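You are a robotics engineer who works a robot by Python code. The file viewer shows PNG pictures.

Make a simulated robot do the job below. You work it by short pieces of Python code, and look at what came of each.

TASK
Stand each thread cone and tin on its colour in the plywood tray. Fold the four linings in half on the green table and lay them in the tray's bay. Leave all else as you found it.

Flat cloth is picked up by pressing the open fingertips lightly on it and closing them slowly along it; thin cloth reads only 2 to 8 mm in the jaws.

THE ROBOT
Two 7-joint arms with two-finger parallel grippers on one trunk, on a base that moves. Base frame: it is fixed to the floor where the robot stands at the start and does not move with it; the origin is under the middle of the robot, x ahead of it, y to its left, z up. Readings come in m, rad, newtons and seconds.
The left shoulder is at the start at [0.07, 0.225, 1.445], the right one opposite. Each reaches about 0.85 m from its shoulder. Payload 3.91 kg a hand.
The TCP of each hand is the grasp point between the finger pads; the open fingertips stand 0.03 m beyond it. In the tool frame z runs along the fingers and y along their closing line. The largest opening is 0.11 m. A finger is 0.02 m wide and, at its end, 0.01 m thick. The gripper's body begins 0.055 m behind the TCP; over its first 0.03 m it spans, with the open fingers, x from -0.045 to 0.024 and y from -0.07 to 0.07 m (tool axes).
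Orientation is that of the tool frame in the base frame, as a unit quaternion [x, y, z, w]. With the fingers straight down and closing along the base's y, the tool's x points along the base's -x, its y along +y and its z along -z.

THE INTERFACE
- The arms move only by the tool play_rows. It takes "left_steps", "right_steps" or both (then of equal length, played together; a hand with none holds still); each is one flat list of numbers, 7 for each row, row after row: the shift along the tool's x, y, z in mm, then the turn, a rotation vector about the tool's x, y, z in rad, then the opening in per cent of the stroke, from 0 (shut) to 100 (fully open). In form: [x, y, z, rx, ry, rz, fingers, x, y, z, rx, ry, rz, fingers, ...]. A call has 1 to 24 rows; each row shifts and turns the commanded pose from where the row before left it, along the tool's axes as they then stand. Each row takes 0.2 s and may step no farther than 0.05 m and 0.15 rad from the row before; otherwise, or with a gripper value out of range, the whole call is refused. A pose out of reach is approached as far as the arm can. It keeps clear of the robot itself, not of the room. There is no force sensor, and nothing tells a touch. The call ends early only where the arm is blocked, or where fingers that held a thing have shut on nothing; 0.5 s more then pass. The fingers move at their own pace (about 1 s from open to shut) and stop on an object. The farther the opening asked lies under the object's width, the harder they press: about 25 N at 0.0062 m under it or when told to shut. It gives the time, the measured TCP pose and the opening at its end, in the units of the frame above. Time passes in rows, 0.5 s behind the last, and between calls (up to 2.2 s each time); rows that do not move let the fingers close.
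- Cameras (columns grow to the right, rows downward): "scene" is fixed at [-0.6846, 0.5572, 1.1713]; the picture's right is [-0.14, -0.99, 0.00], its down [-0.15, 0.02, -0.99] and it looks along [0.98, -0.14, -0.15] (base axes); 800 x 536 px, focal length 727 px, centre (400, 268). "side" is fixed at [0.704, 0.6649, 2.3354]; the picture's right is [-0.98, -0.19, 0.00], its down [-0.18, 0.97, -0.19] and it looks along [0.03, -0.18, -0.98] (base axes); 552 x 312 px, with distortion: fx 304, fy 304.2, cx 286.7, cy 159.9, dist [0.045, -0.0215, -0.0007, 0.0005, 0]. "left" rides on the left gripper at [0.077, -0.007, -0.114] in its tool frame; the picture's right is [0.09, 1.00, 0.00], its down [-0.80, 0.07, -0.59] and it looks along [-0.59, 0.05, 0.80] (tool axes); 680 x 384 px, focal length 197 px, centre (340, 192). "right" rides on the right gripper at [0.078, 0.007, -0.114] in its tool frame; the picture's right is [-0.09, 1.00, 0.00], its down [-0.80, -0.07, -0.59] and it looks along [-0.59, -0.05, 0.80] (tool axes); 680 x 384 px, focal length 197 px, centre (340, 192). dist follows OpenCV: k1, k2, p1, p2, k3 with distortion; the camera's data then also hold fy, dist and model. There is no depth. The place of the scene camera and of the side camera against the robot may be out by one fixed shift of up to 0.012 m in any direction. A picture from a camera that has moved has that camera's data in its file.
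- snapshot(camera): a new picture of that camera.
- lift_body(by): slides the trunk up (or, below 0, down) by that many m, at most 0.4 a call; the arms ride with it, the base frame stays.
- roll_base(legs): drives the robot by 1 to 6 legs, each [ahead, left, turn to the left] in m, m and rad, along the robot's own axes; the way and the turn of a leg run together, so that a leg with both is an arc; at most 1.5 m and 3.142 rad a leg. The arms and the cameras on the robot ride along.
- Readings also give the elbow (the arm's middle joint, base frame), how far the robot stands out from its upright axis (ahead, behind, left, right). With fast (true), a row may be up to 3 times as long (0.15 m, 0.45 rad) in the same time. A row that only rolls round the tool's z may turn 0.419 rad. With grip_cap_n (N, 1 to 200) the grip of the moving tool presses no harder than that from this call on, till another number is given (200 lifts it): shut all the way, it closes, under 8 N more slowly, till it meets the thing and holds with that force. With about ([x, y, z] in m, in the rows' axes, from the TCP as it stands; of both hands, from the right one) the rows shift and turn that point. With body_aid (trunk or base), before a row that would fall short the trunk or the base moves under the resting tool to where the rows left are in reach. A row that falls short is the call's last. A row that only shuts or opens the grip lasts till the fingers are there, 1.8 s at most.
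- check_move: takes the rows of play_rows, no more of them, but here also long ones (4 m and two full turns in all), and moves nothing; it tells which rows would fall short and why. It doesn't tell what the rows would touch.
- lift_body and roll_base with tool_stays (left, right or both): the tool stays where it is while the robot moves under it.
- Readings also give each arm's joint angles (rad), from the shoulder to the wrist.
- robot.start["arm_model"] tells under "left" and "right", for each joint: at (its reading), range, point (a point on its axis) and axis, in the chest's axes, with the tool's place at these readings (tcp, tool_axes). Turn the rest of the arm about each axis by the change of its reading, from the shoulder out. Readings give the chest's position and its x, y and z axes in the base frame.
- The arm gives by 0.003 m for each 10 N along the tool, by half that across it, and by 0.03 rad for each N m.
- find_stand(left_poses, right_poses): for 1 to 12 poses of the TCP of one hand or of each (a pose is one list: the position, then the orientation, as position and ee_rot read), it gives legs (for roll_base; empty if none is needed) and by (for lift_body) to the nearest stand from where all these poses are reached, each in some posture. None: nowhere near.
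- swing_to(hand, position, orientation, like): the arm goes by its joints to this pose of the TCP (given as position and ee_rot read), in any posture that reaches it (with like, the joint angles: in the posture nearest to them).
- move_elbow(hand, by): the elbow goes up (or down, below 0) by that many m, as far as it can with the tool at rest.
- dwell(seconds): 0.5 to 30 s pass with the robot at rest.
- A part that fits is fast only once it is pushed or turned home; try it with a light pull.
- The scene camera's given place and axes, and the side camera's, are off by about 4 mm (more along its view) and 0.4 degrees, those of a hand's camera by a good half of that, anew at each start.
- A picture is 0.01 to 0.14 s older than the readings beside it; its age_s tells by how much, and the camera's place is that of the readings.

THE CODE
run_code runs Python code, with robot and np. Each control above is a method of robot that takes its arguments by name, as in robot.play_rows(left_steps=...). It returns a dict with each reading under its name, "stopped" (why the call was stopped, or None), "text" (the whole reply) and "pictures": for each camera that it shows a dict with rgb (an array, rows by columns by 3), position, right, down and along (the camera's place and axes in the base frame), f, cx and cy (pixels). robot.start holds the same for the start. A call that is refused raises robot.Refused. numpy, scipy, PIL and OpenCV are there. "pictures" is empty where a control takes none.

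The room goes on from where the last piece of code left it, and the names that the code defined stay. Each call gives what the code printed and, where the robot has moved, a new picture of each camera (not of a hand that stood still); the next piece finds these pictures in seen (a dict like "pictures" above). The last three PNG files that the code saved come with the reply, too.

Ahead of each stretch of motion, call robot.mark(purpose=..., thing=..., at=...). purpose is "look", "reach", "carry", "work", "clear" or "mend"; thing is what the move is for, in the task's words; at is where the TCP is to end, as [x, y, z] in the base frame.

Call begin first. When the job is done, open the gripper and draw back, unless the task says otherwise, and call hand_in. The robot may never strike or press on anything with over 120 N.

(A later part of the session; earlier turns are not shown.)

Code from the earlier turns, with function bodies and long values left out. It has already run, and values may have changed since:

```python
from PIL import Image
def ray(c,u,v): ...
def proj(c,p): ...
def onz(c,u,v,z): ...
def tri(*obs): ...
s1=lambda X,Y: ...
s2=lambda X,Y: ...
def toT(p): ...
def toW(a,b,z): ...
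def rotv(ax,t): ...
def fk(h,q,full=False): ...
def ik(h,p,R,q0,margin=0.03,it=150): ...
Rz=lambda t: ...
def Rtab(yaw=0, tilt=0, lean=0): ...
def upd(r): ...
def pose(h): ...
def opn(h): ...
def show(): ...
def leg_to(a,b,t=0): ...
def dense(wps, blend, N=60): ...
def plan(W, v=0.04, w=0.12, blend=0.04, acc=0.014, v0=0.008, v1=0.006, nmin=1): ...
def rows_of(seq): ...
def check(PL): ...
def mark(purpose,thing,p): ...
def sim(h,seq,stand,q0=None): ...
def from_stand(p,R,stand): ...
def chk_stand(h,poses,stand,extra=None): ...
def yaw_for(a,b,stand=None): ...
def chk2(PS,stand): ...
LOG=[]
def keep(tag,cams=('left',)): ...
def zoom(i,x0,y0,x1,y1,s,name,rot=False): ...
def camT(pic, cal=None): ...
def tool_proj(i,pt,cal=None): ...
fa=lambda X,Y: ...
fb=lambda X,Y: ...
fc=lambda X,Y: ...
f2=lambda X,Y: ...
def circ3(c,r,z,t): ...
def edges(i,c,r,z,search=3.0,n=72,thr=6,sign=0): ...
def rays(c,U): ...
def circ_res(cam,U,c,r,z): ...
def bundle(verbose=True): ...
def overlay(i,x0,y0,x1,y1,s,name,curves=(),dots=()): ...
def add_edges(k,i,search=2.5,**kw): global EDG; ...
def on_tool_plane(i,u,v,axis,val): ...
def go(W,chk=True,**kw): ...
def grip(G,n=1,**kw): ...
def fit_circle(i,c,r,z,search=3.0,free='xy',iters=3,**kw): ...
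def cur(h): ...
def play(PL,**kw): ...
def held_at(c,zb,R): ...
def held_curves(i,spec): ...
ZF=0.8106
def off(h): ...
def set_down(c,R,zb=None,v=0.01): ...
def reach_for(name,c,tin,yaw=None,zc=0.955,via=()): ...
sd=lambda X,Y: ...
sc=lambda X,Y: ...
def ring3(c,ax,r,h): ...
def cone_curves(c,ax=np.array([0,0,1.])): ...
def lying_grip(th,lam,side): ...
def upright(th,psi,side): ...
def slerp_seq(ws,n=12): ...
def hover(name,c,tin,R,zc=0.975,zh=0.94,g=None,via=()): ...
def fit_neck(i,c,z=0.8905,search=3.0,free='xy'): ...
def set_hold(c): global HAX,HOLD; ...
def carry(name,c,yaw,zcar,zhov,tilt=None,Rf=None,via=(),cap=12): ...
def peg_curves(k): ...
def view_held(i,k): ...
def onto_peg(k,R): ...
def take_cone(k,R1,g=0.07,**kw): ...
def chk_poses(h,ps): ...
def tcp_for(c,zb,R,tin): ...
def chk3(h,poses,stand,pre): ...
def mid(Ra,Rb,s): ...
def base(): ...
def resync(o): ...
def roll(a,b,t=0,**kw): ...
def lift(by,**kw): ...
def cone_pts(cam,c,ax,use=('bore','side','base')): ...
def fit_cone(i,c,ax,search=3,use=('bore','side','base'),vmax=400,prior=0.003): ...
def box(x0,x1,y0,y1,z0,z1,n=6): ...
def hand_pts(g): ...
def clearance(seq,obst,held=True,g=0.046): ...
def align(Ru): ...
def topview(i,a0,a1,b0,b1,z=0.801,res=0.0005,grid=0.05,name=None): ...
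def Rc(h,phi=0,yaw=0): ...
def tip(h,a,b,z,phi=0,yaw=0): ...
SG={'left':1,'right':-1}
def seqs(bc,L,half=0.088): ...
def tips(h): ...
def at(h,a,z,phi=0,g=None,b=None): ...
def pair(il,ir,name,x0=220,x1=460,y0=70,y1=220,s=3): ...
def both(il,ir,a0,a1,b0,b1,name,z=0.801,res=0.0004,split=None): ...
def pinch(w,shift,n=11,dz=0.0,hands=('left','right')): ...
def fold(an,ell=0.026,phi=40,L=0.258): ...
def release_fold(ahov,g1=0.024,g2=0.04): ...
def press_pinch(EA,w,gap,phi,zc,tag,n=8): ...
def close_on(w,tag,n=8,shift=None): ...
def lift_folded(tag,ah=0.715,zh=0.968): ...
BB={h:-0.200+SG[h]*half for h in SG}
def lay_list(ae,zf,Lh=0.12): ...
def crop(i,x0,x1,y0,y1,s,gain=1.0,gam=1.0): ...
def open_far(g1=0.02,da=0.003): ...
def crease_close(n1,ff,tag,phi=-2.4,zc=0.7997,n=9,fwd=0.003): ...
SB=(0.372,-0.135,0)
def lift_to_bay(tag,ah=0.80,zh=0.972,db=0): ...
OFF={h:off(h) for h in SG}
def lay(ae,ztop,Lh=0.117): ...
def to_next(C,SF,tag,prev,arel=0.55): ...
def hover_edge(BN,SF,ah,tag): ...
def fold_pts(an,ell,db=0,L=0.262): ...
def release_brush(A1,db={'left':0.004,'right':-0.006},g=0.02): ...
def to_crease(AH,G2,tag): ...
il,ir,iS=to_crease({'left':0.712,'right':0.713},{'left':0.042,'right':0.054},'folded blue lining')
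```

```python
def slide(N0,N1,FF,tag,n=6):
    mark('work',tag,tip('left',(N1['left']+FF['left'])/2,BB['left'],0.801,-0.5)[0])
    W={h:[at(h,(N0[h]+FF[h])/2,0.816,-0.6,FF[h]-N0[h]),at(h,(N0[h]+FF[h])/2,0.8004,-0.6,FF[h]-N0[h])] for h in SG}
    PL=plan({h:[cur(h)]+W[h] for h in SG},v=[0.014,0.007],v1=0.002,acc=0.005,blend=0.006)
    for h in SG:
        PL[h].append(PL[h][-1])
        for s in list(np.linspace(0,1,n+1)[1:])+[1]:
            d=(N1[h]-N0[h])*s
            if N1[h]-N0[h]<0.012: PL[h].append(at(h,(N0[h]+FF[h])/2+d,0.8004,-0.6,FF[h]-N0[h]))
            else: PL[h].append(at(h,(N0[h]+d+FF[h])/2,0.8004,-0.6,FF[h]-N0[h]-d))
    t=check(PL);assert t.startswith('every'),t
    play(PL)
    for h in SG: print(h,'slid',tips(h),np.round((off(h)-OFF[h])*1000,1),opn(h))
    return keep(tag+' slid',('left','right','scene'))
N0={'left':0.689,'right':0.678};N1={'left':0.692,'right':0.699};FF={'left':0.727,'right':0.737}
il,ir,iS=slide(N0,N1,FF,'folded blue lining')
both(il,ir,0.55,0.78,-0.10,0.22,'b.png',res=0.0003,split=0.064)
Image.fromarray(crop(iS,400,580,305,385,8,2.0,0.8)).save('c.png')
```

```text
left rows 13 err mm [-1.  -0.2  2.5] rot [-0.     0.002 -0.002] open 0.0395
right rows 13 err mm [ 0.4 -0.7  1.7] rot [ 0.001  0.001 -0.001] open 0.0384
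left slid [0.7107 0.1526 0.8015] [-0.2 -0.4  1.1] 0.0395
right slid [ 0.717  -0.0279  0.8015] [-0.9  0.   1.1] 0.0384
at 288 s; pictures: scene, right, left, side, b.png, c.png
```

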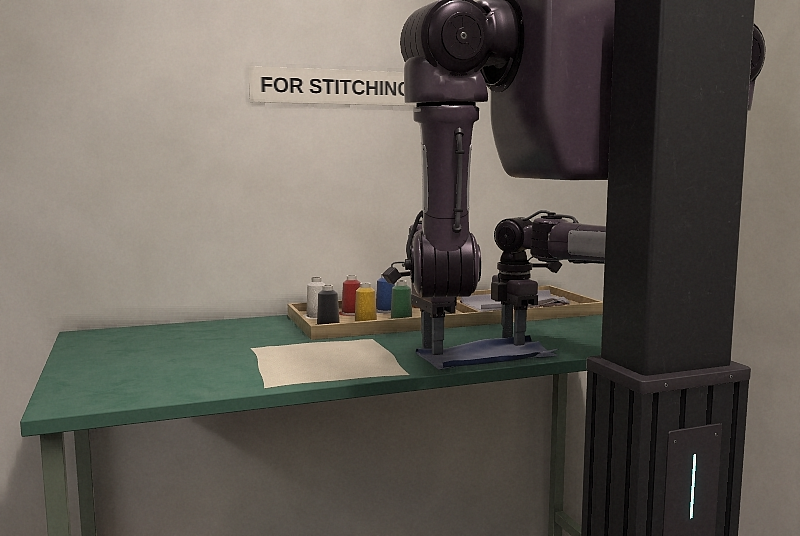

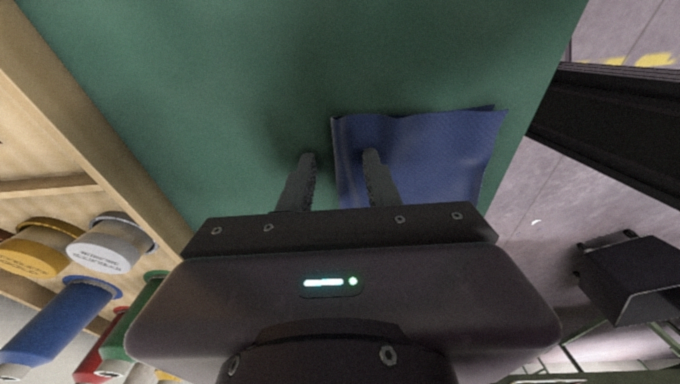

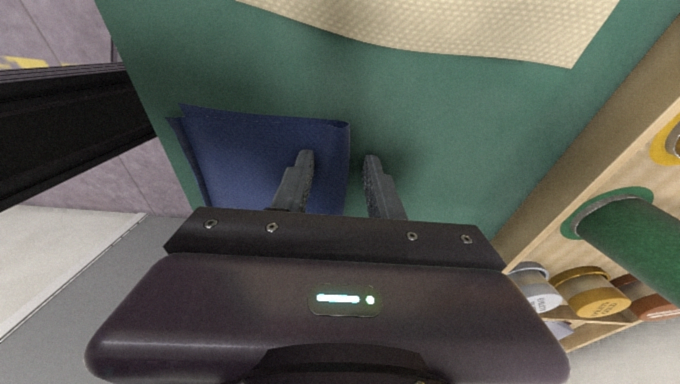

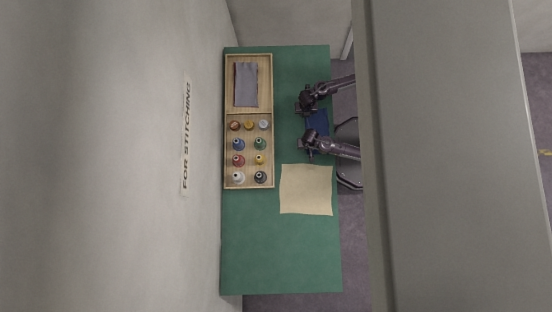

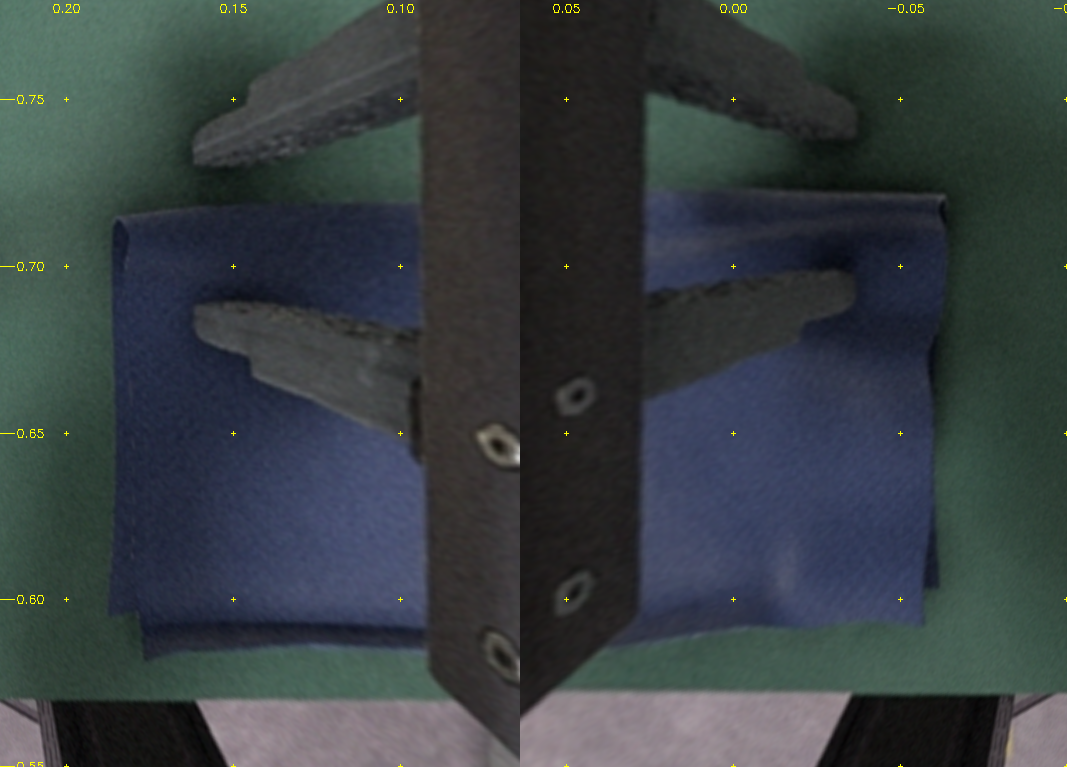

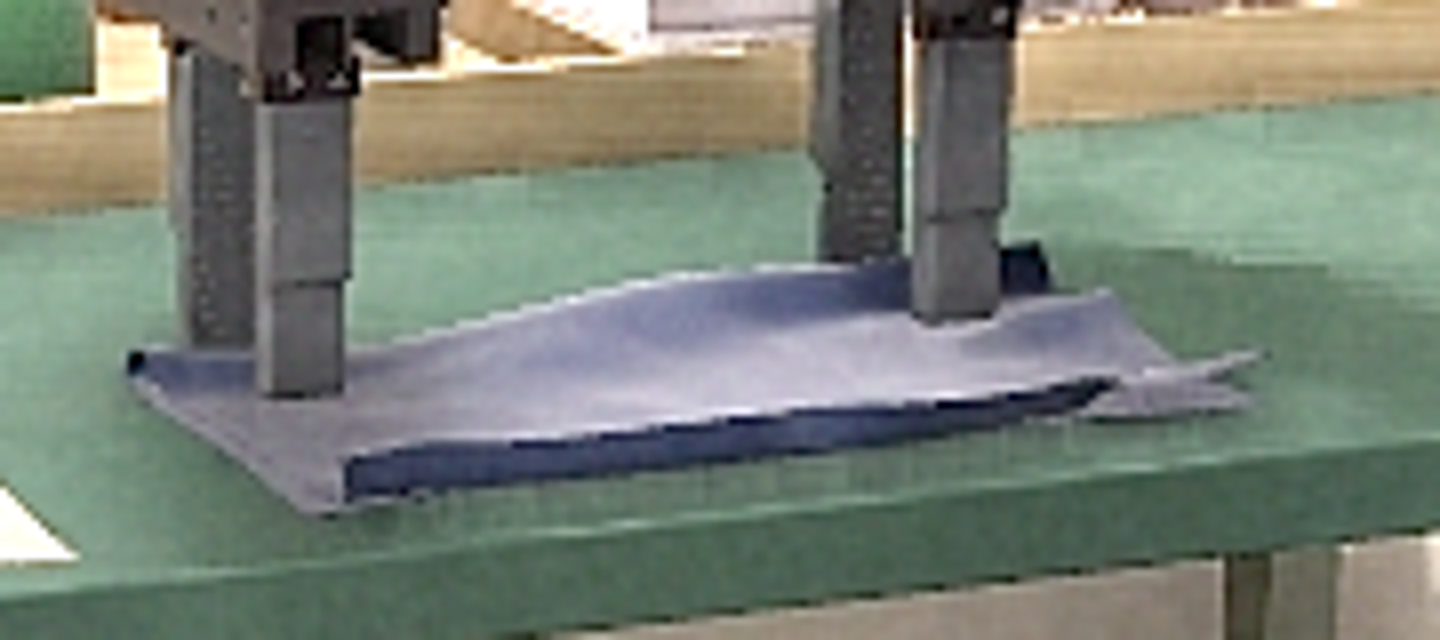

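```python
mark('work','folded blue lining',tip('left',0.695,BB['left'],0.801,-2.4)[0])
il,ir,iS=crease_close({'left':0.6915,'right':0.699},{'left':0.730,'right':0.737},'folded blue',n=6)
both(il,ir,0.55,0.78,-0.10,0.22,'b.png',res=0.0003,split=0.064)
Image.fromarray(crop(iS,400,580,305,385,8,2.0,0.8)).save('c.png')
Image.fromarray(np.hstack([crop(i,280,400,90,190,6,1.8,0.8) for i in (il,ir)])).save('a.png')
```

```text
left rows 9 err mm [1.9 0.1 4. ] rot [ 0.003 -0.004  0.001] open 0.0063
right rows 9 err mm [3.2 0.1 3. ] rot [-0.001 -0.009 -0.001] open 0.0072
left pinched [0.6974 0.1529 0.8023] [ 2.7 -0.1  2.6] 0.0063
right pinched [ 0.7041 -0.0272  0.8021] [1.8 0.8 2.4] 0.0072
at 290 s; pictures: scene, right, left, side, b.png, c.png, a.png
```

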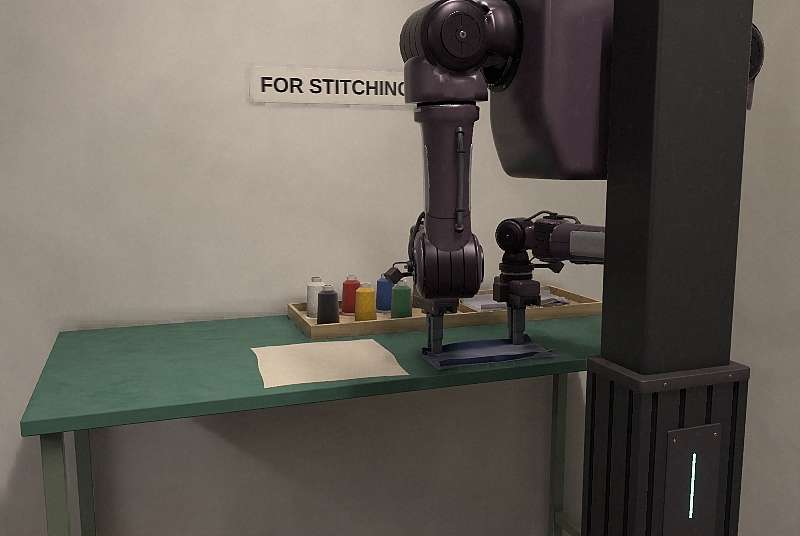

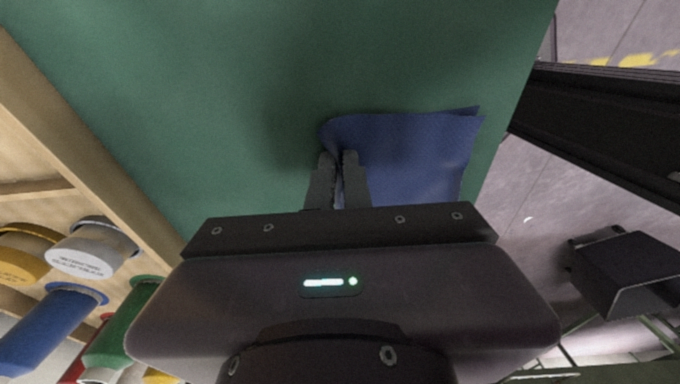

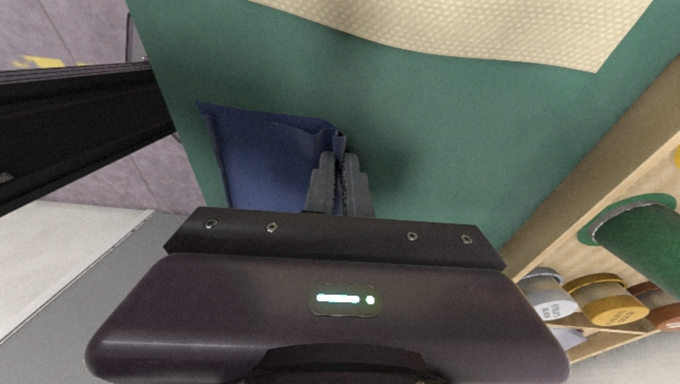

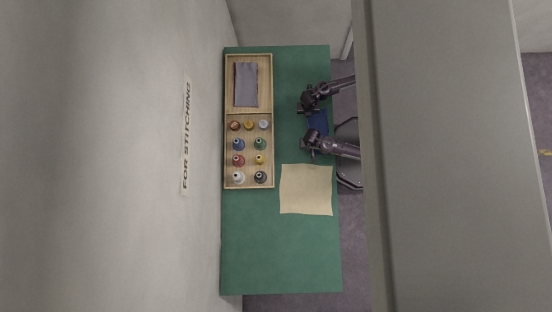

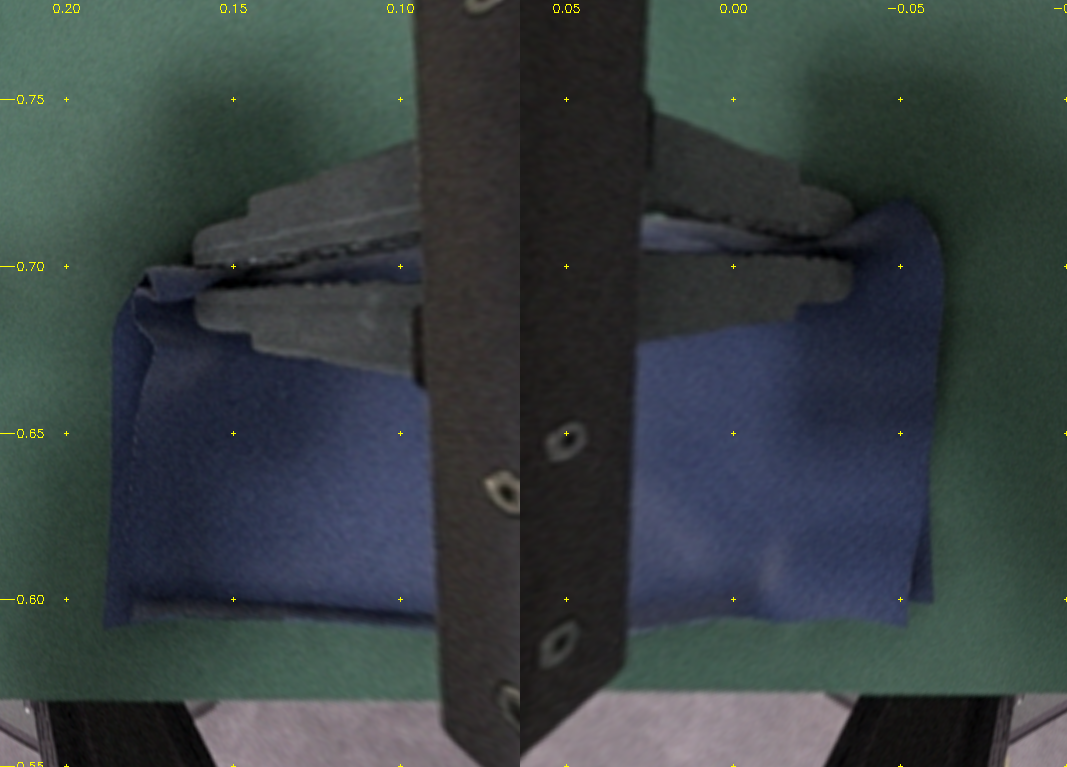

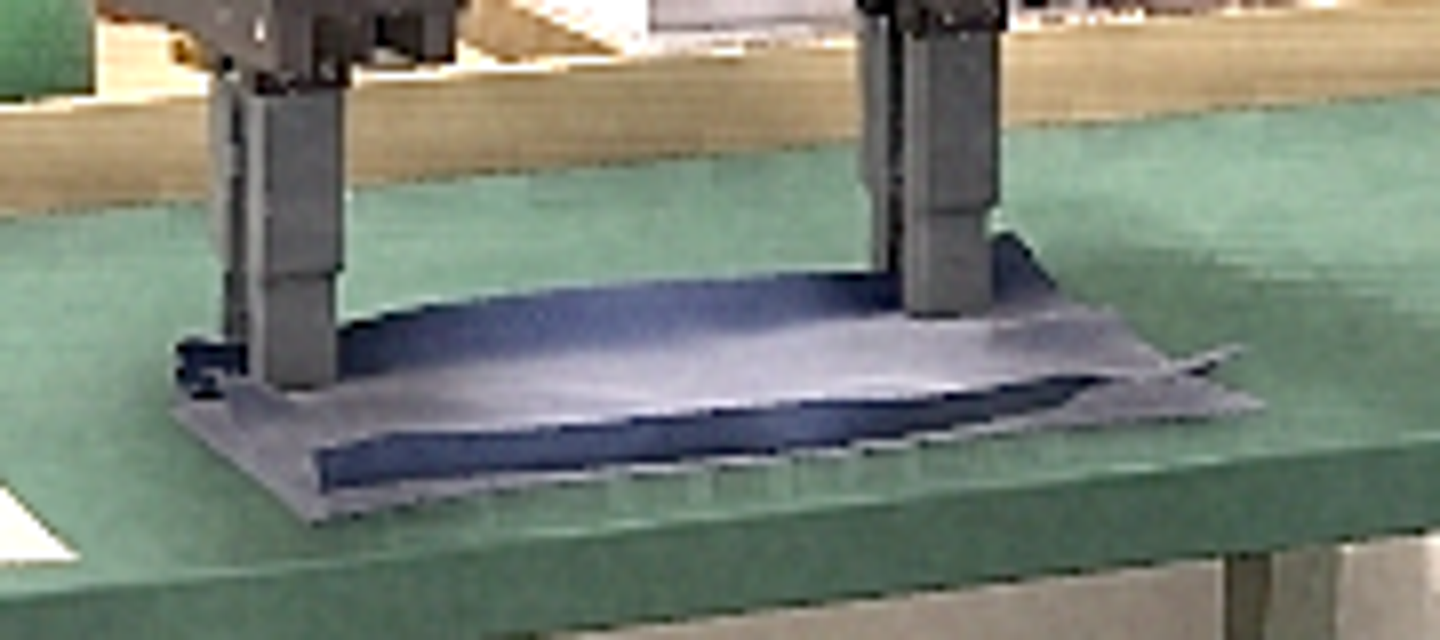

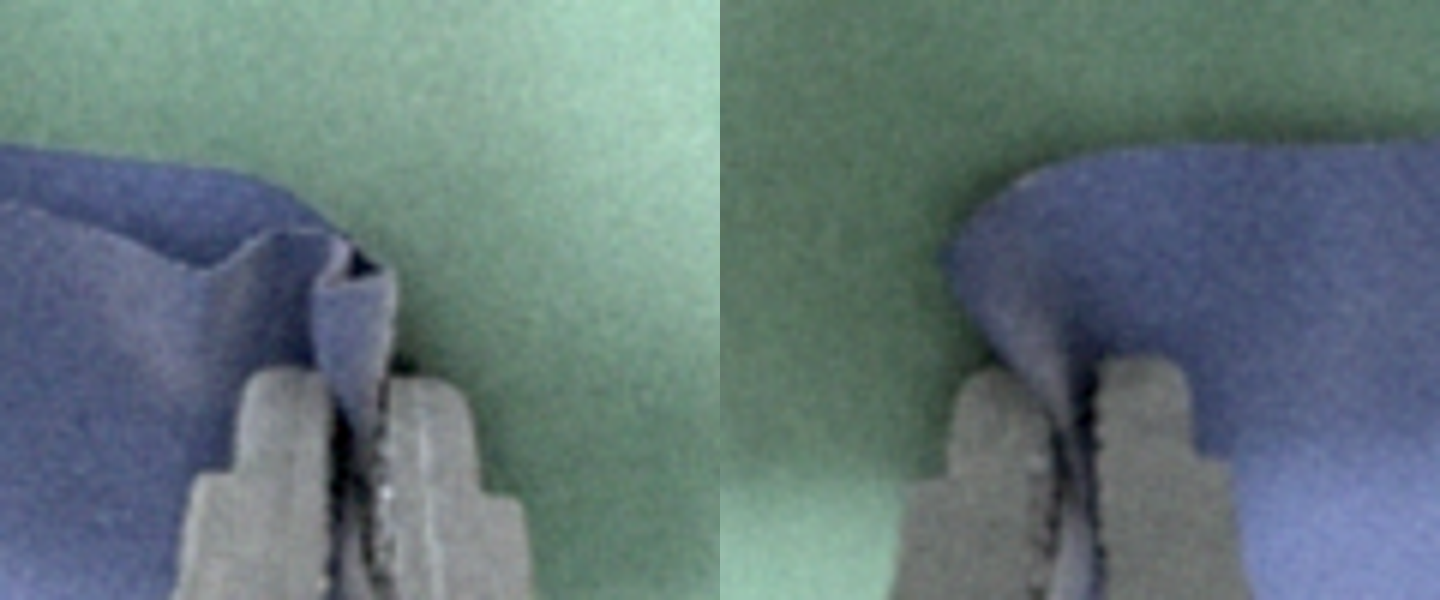

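```python
def lift_to_bay(tag,ah=0.80,zh=0.974,db=0):
    mark('carry',tag,tip('left',1.06,-0.109,0.83,24)[0])
    W={}
    for h in SG:
        a0=tips(h)[0]-0.002;W[h]=[at(h,a0,0.807,-2),at(h,a0-0.003,0.83,0),at(h,a0-0.02,0.895,12),at(h,a0-0.013,0.947,21),at(h,ah,zh,26,b=BB[h]+db)]
    go(W,v=[0.003,0.012,0.022,0.026,0.026],blend=0.02,acc=0.006,v0=0.002,v1=0.004);show()
    return keep(tag+' hanging',('left','right','scene','side'))
b0=base();dbh=(-0.20-SB[1])-((BB['left']+BB['right'])/2-b0[1]);print(dbh)
il,ir,iS,iD=lift_to_bay('folded blue lining',ah=0.80,db=dbh)
Image.fromarray(np.hstack([crop(i,250,430,60,210,5,1.8,0.8) for i in (il,ir)])).save('a.png')
Image.fromarray(crop(iS,390,590,220,360,7,1.8,0.8)).save('c.png')
```

```text
-0.06513444542170338
left rows 18 err mm [ 0.2 -0.3  1.3] rot [-0.004  0.005  0.001] open 0.0023
right rows 18 err mm [ 0.4 -1.8  0.4] rot [-0.004 -0.     0.001] open 0.0023
left [0.7879 0.0874 1.0009] z [ 0.4336 -0.0028 -0.9011] y [0.9011 0.0023 0.4336] open 0.0023 q [ 0.29  0.09 -0.6   1.83 -0.19 -1.64 -0.78] elb [0.4448 0.3032 1.043 ]
right [ 0.7859 -0.0942  1.0008] z [ 0.4386 -0.0034 -0.8987] y [-0.8987 -0.0024 -0.4386] open 0.0023 q [ 0.07  0.05 -0.15  1.99 -0.36 -1.61 -1.05] elb [ 0.3836 -0.1757  1.028 ]
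base [ 0.2778  0.0614 -0.0009] chest z 1.3251 stopped None t 294.1
at 295 s; pictures: scene, right, left, side, a.png, c.png
```

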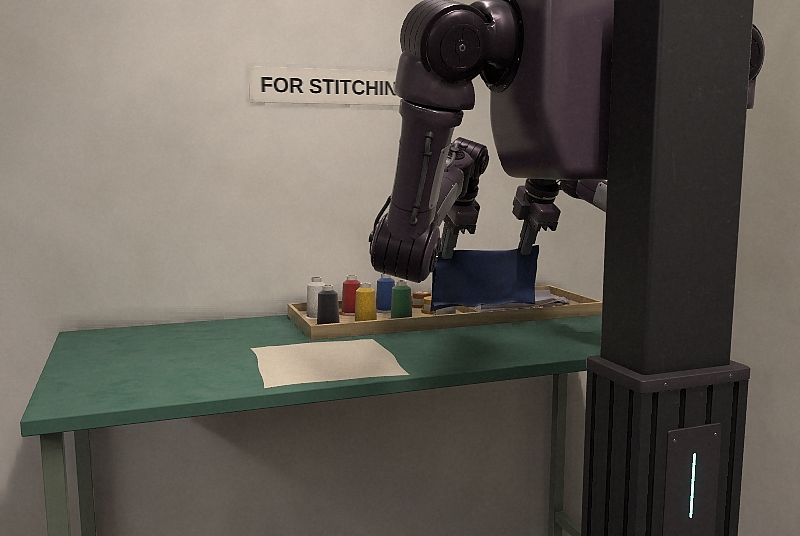

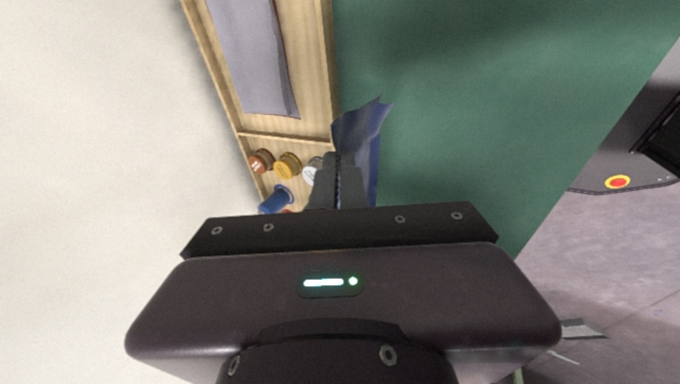

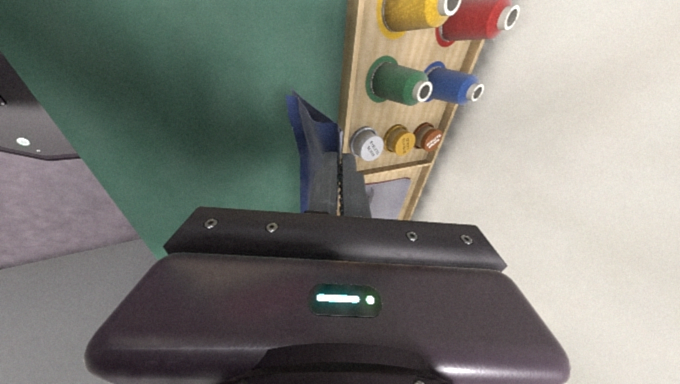

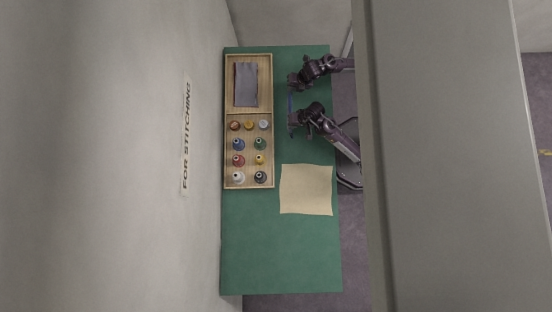

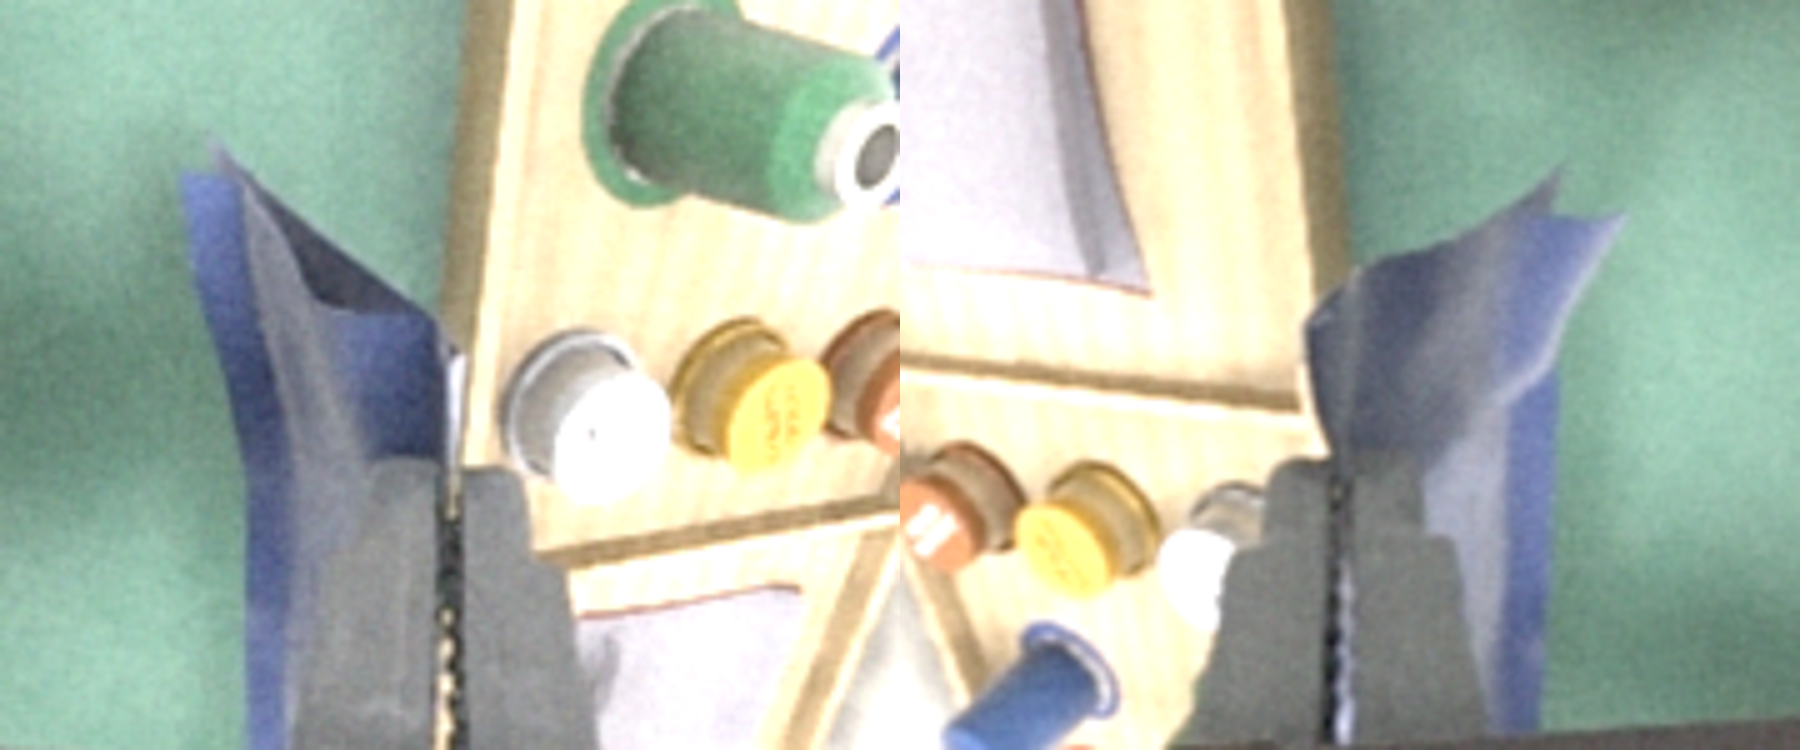

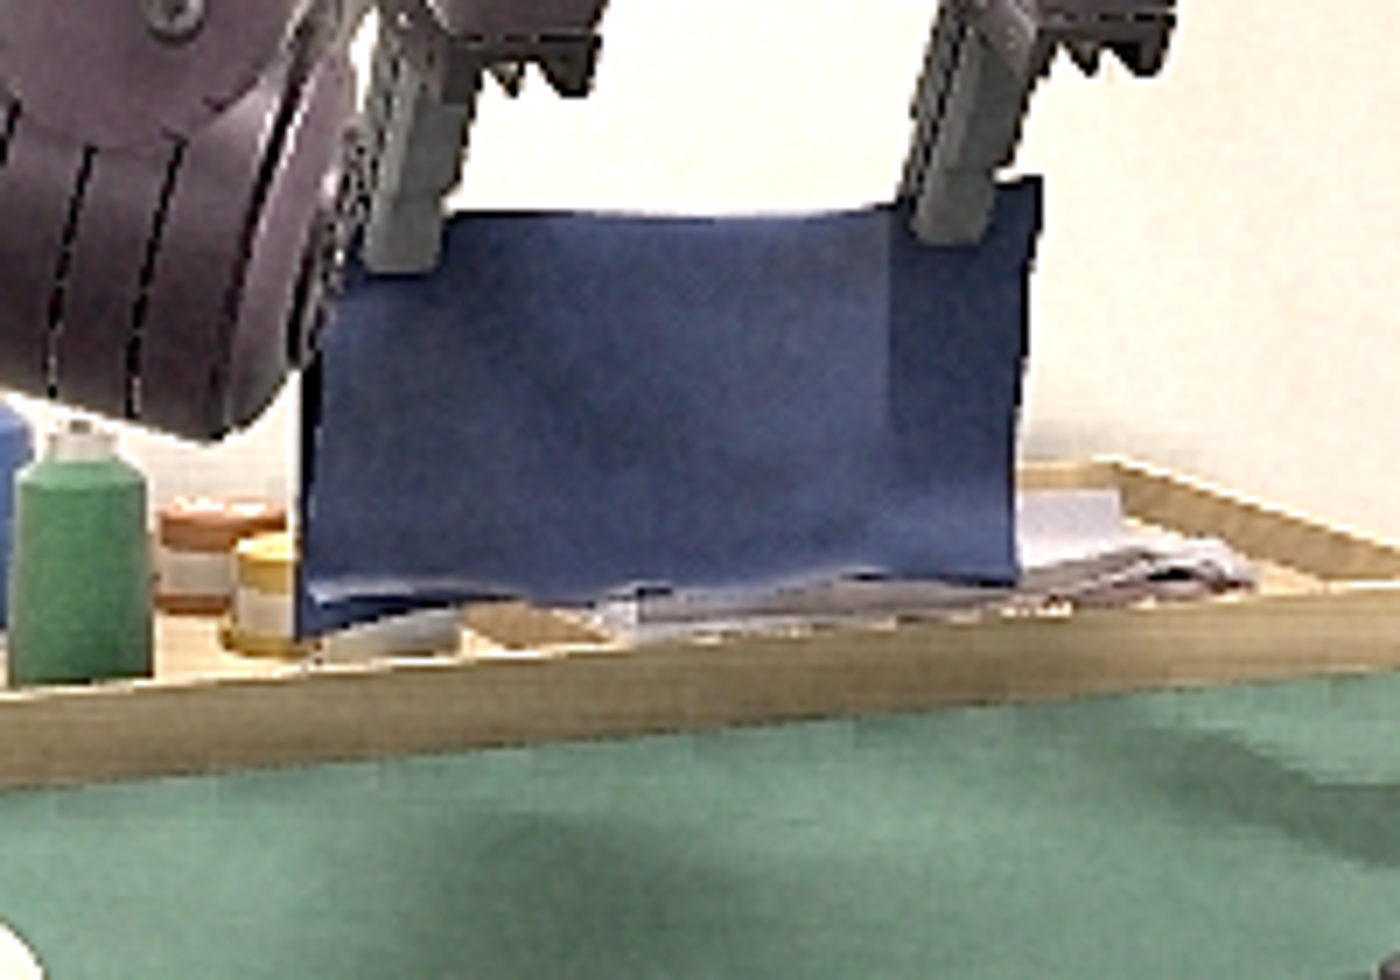

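```python
cl,cr,cs=camT(LOG[il]),camT(LOG[ir]),camT(LOG[iS])
pl=tri((cl,291.6,87),(cs,432.4,311.4));pr=tri((cr,382.6,93),(cs,535.1,303.6));print(pl,pr)
for h in SG: print(h,tips(h))
Lh=float(np.mean([tips('left')[2]-pl[0][2],tips('right')[2]-pr[0][2]]));print(Lh)
assert 0.10<Lh<0.125
half=(BB['left']-BB['right'])/2
roll(*SB)
BB.update(left=-0.20+half,right=-0.20-half);OFF.update({h:off(h) for h in SG})
for h in SG: print(h,tips(h),OFF[h])
lay(1.057-Lh,ZF+0.012,Lh)
il,ir,iS,iD=keep('blue laid',('left','right','scene','side'))
Image.fromarray(np.hstack([crop(il,130,400,90,220,3,1.5,0.8),crop(ir,280,550,90,220,3,1.5,0.8)])).save('a.png')
both(il,ir,0.87,1.14,-0.38,-0.02,'b.png',z=ZF+0.010,res=0.0004)
Image.fromarray(crop(iS,450,590,275,325,11,1.6,0.8)).save('c.png')
```

```text
(array([0.7916, 0.1214, 0.8627]), [0.0019, 0.0019]) (array([ 0.7974, -0.1236,  0.8611]), [0.0003, 0.0003])
left [0.8009 0.0873 0.9739]
right [ 0.799  -0.0943  0.9738]
0.11198686707302791
rolled [ 0.3733 -0.1339  0.0017] None
left [ 0.8958 -0.1072  0.974 ] [ 0.0002 -0.0003  0.0013]
right [ 0.8953 -0.2875  0.9742] [ 0.0004 -0.0018  0.0004]
[[ 0.927   0.9386 27.    ]
 [ 0.951   0.9206 27.    ]
 [ 0.979   0.9006 27.    ]
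 [ 1.013   0.8769 26.    ]
 [ 1.045   0.8526 25.    ]
 [ 1.062   0.8346 24.    ]]
left rows 16 err mm [ 0.9 -0.9  0.8] rot [ 0.003 -0.009  0.003] open 0.0023
right rows 16 err mm [-0.  -1.3  0. ] rot [-0.003 -0.002  0.003] open 0.0023
left [ 1.0505 -0.1101  0.8615] z [ 0.4145  0.0037 -0.91  ] y [0.91   0.0018 0.4145] open 0.0023 q [ 0.76 -0.11 -0.59  0.68 -0.17 -1.01 -0.83] elb [0.6548 0.0483 1.121 ]
right [ 1.0494 -0.29    0.8616] z [ 0.4087 -0.001  -0.9127] y [-0.9127 -0.0041 -0.4087] open 0.0023 q [ 0.59  0.08 -0.3   0.95 -0.25 -1.07 -1.06] elb [ 0.6212 -0.3741  1.087 ]
base [ 0.3753 -0.1337  0.0019] chest z 1.3251 stopped None t 301.3
at 302 s; pictures: scene, right, left, side, a.png, b.png, c.png
```

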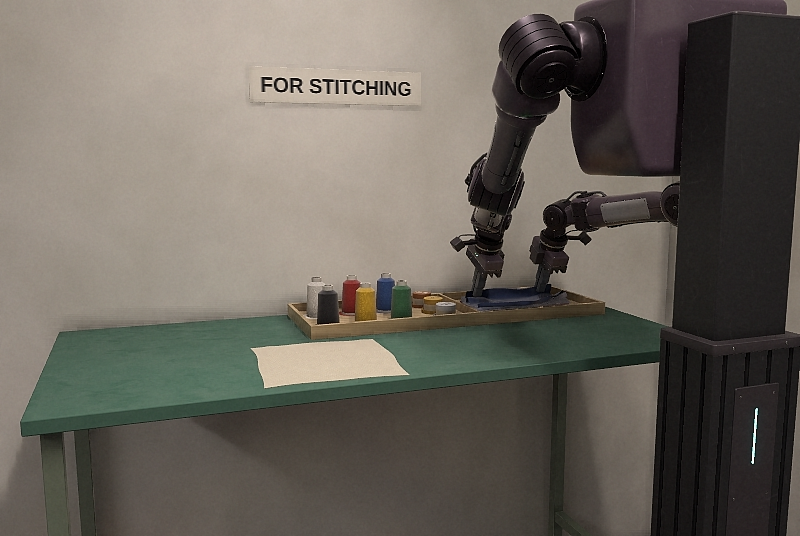

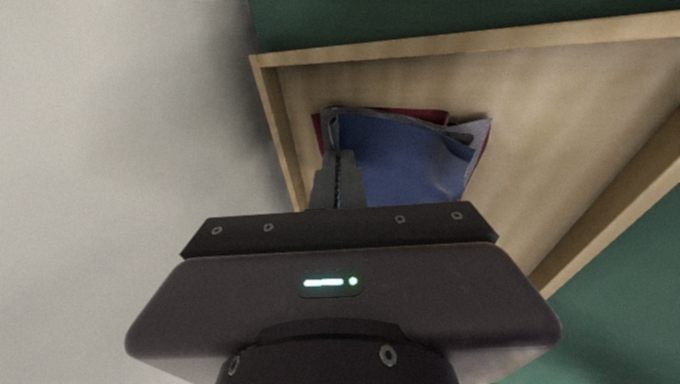

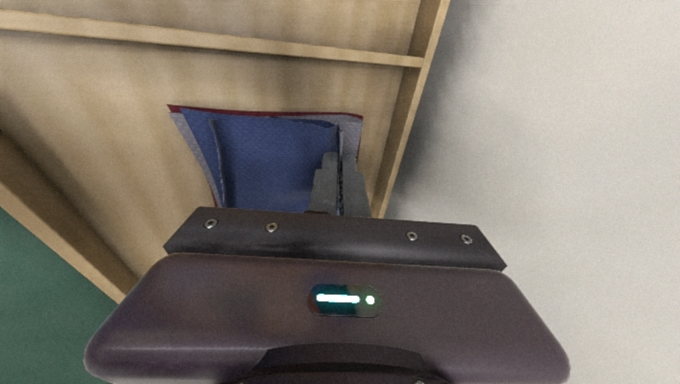

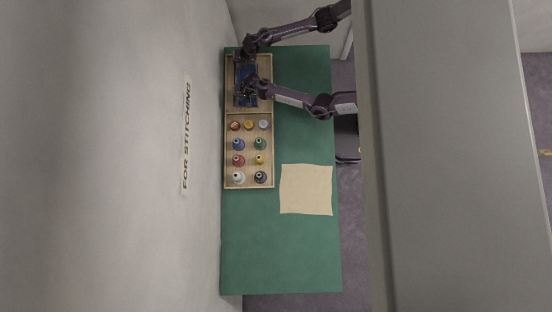

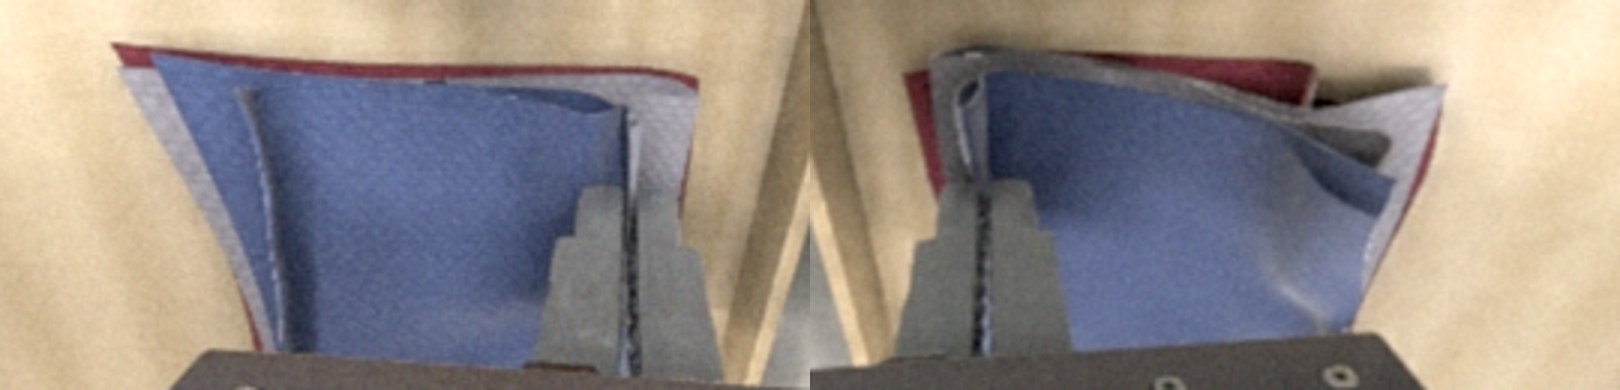

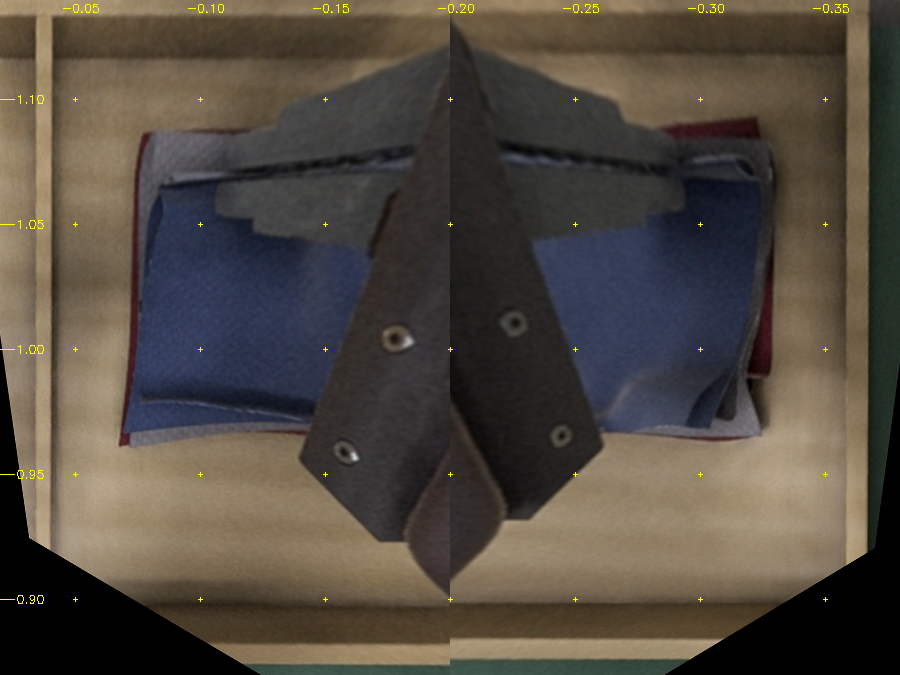

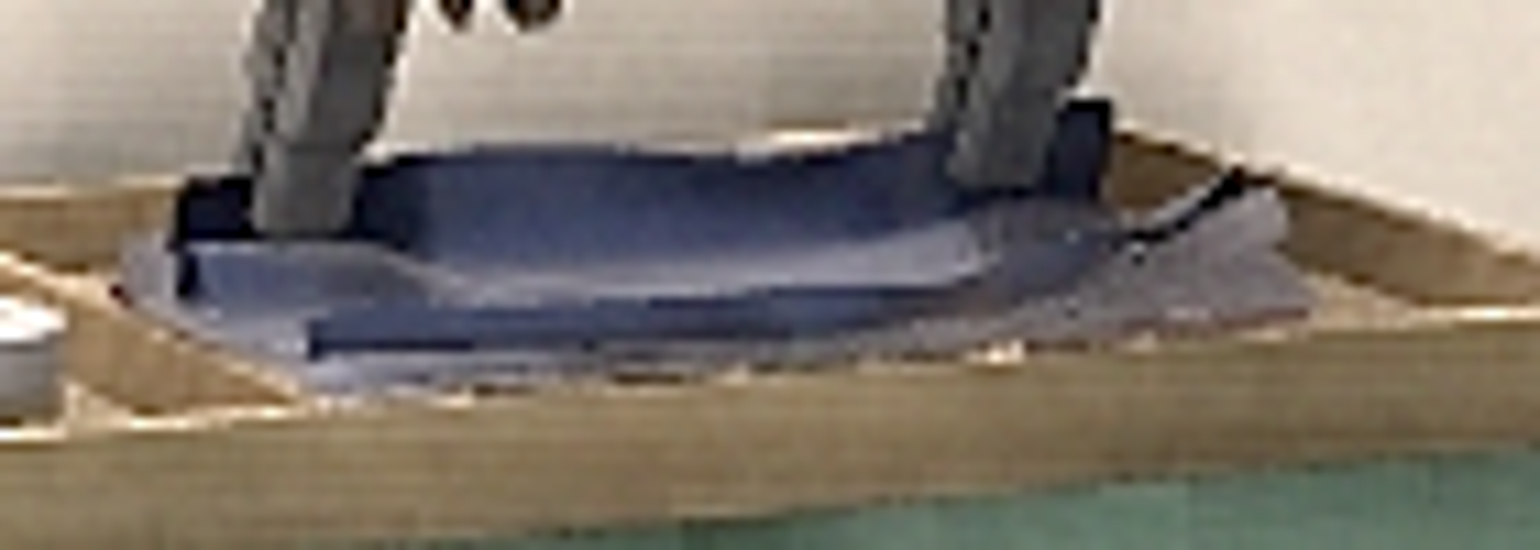

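```python
mark('clear','folded blue lining',tip('left',1.074,BB['left'],0.838,24)[0])
open_far()
il,ir,iS,iD=keep('blue released',('left','right','scene','side'))
Image.fromarray(np.hstack([crop(il,130,400,90,220,3,1.5,0.8),crop(ir,280,550,90,220,3,1.5,0.8)])).save('a.png')
Image.fromarray(crop(ir,400,540,90,200,10,1.5,0.8)).save('b.png')
Image.fromarray(crop(iS,450,590,275,325,11,1.6,0.8)).save('c.png')
```

```text
every row is in reach
left rows 3 err mm [ 1.  -0.   0.6] rot [-0.003 -0.002  0.003] open 0.0203
right rows 3 err mm [ 1.  -1.2 -0.1] rot [ 0.    -0.002  0.004] open 0.0201
at 303 s; pictures: scene, right, left, side, a.png, b.png, c.png
```

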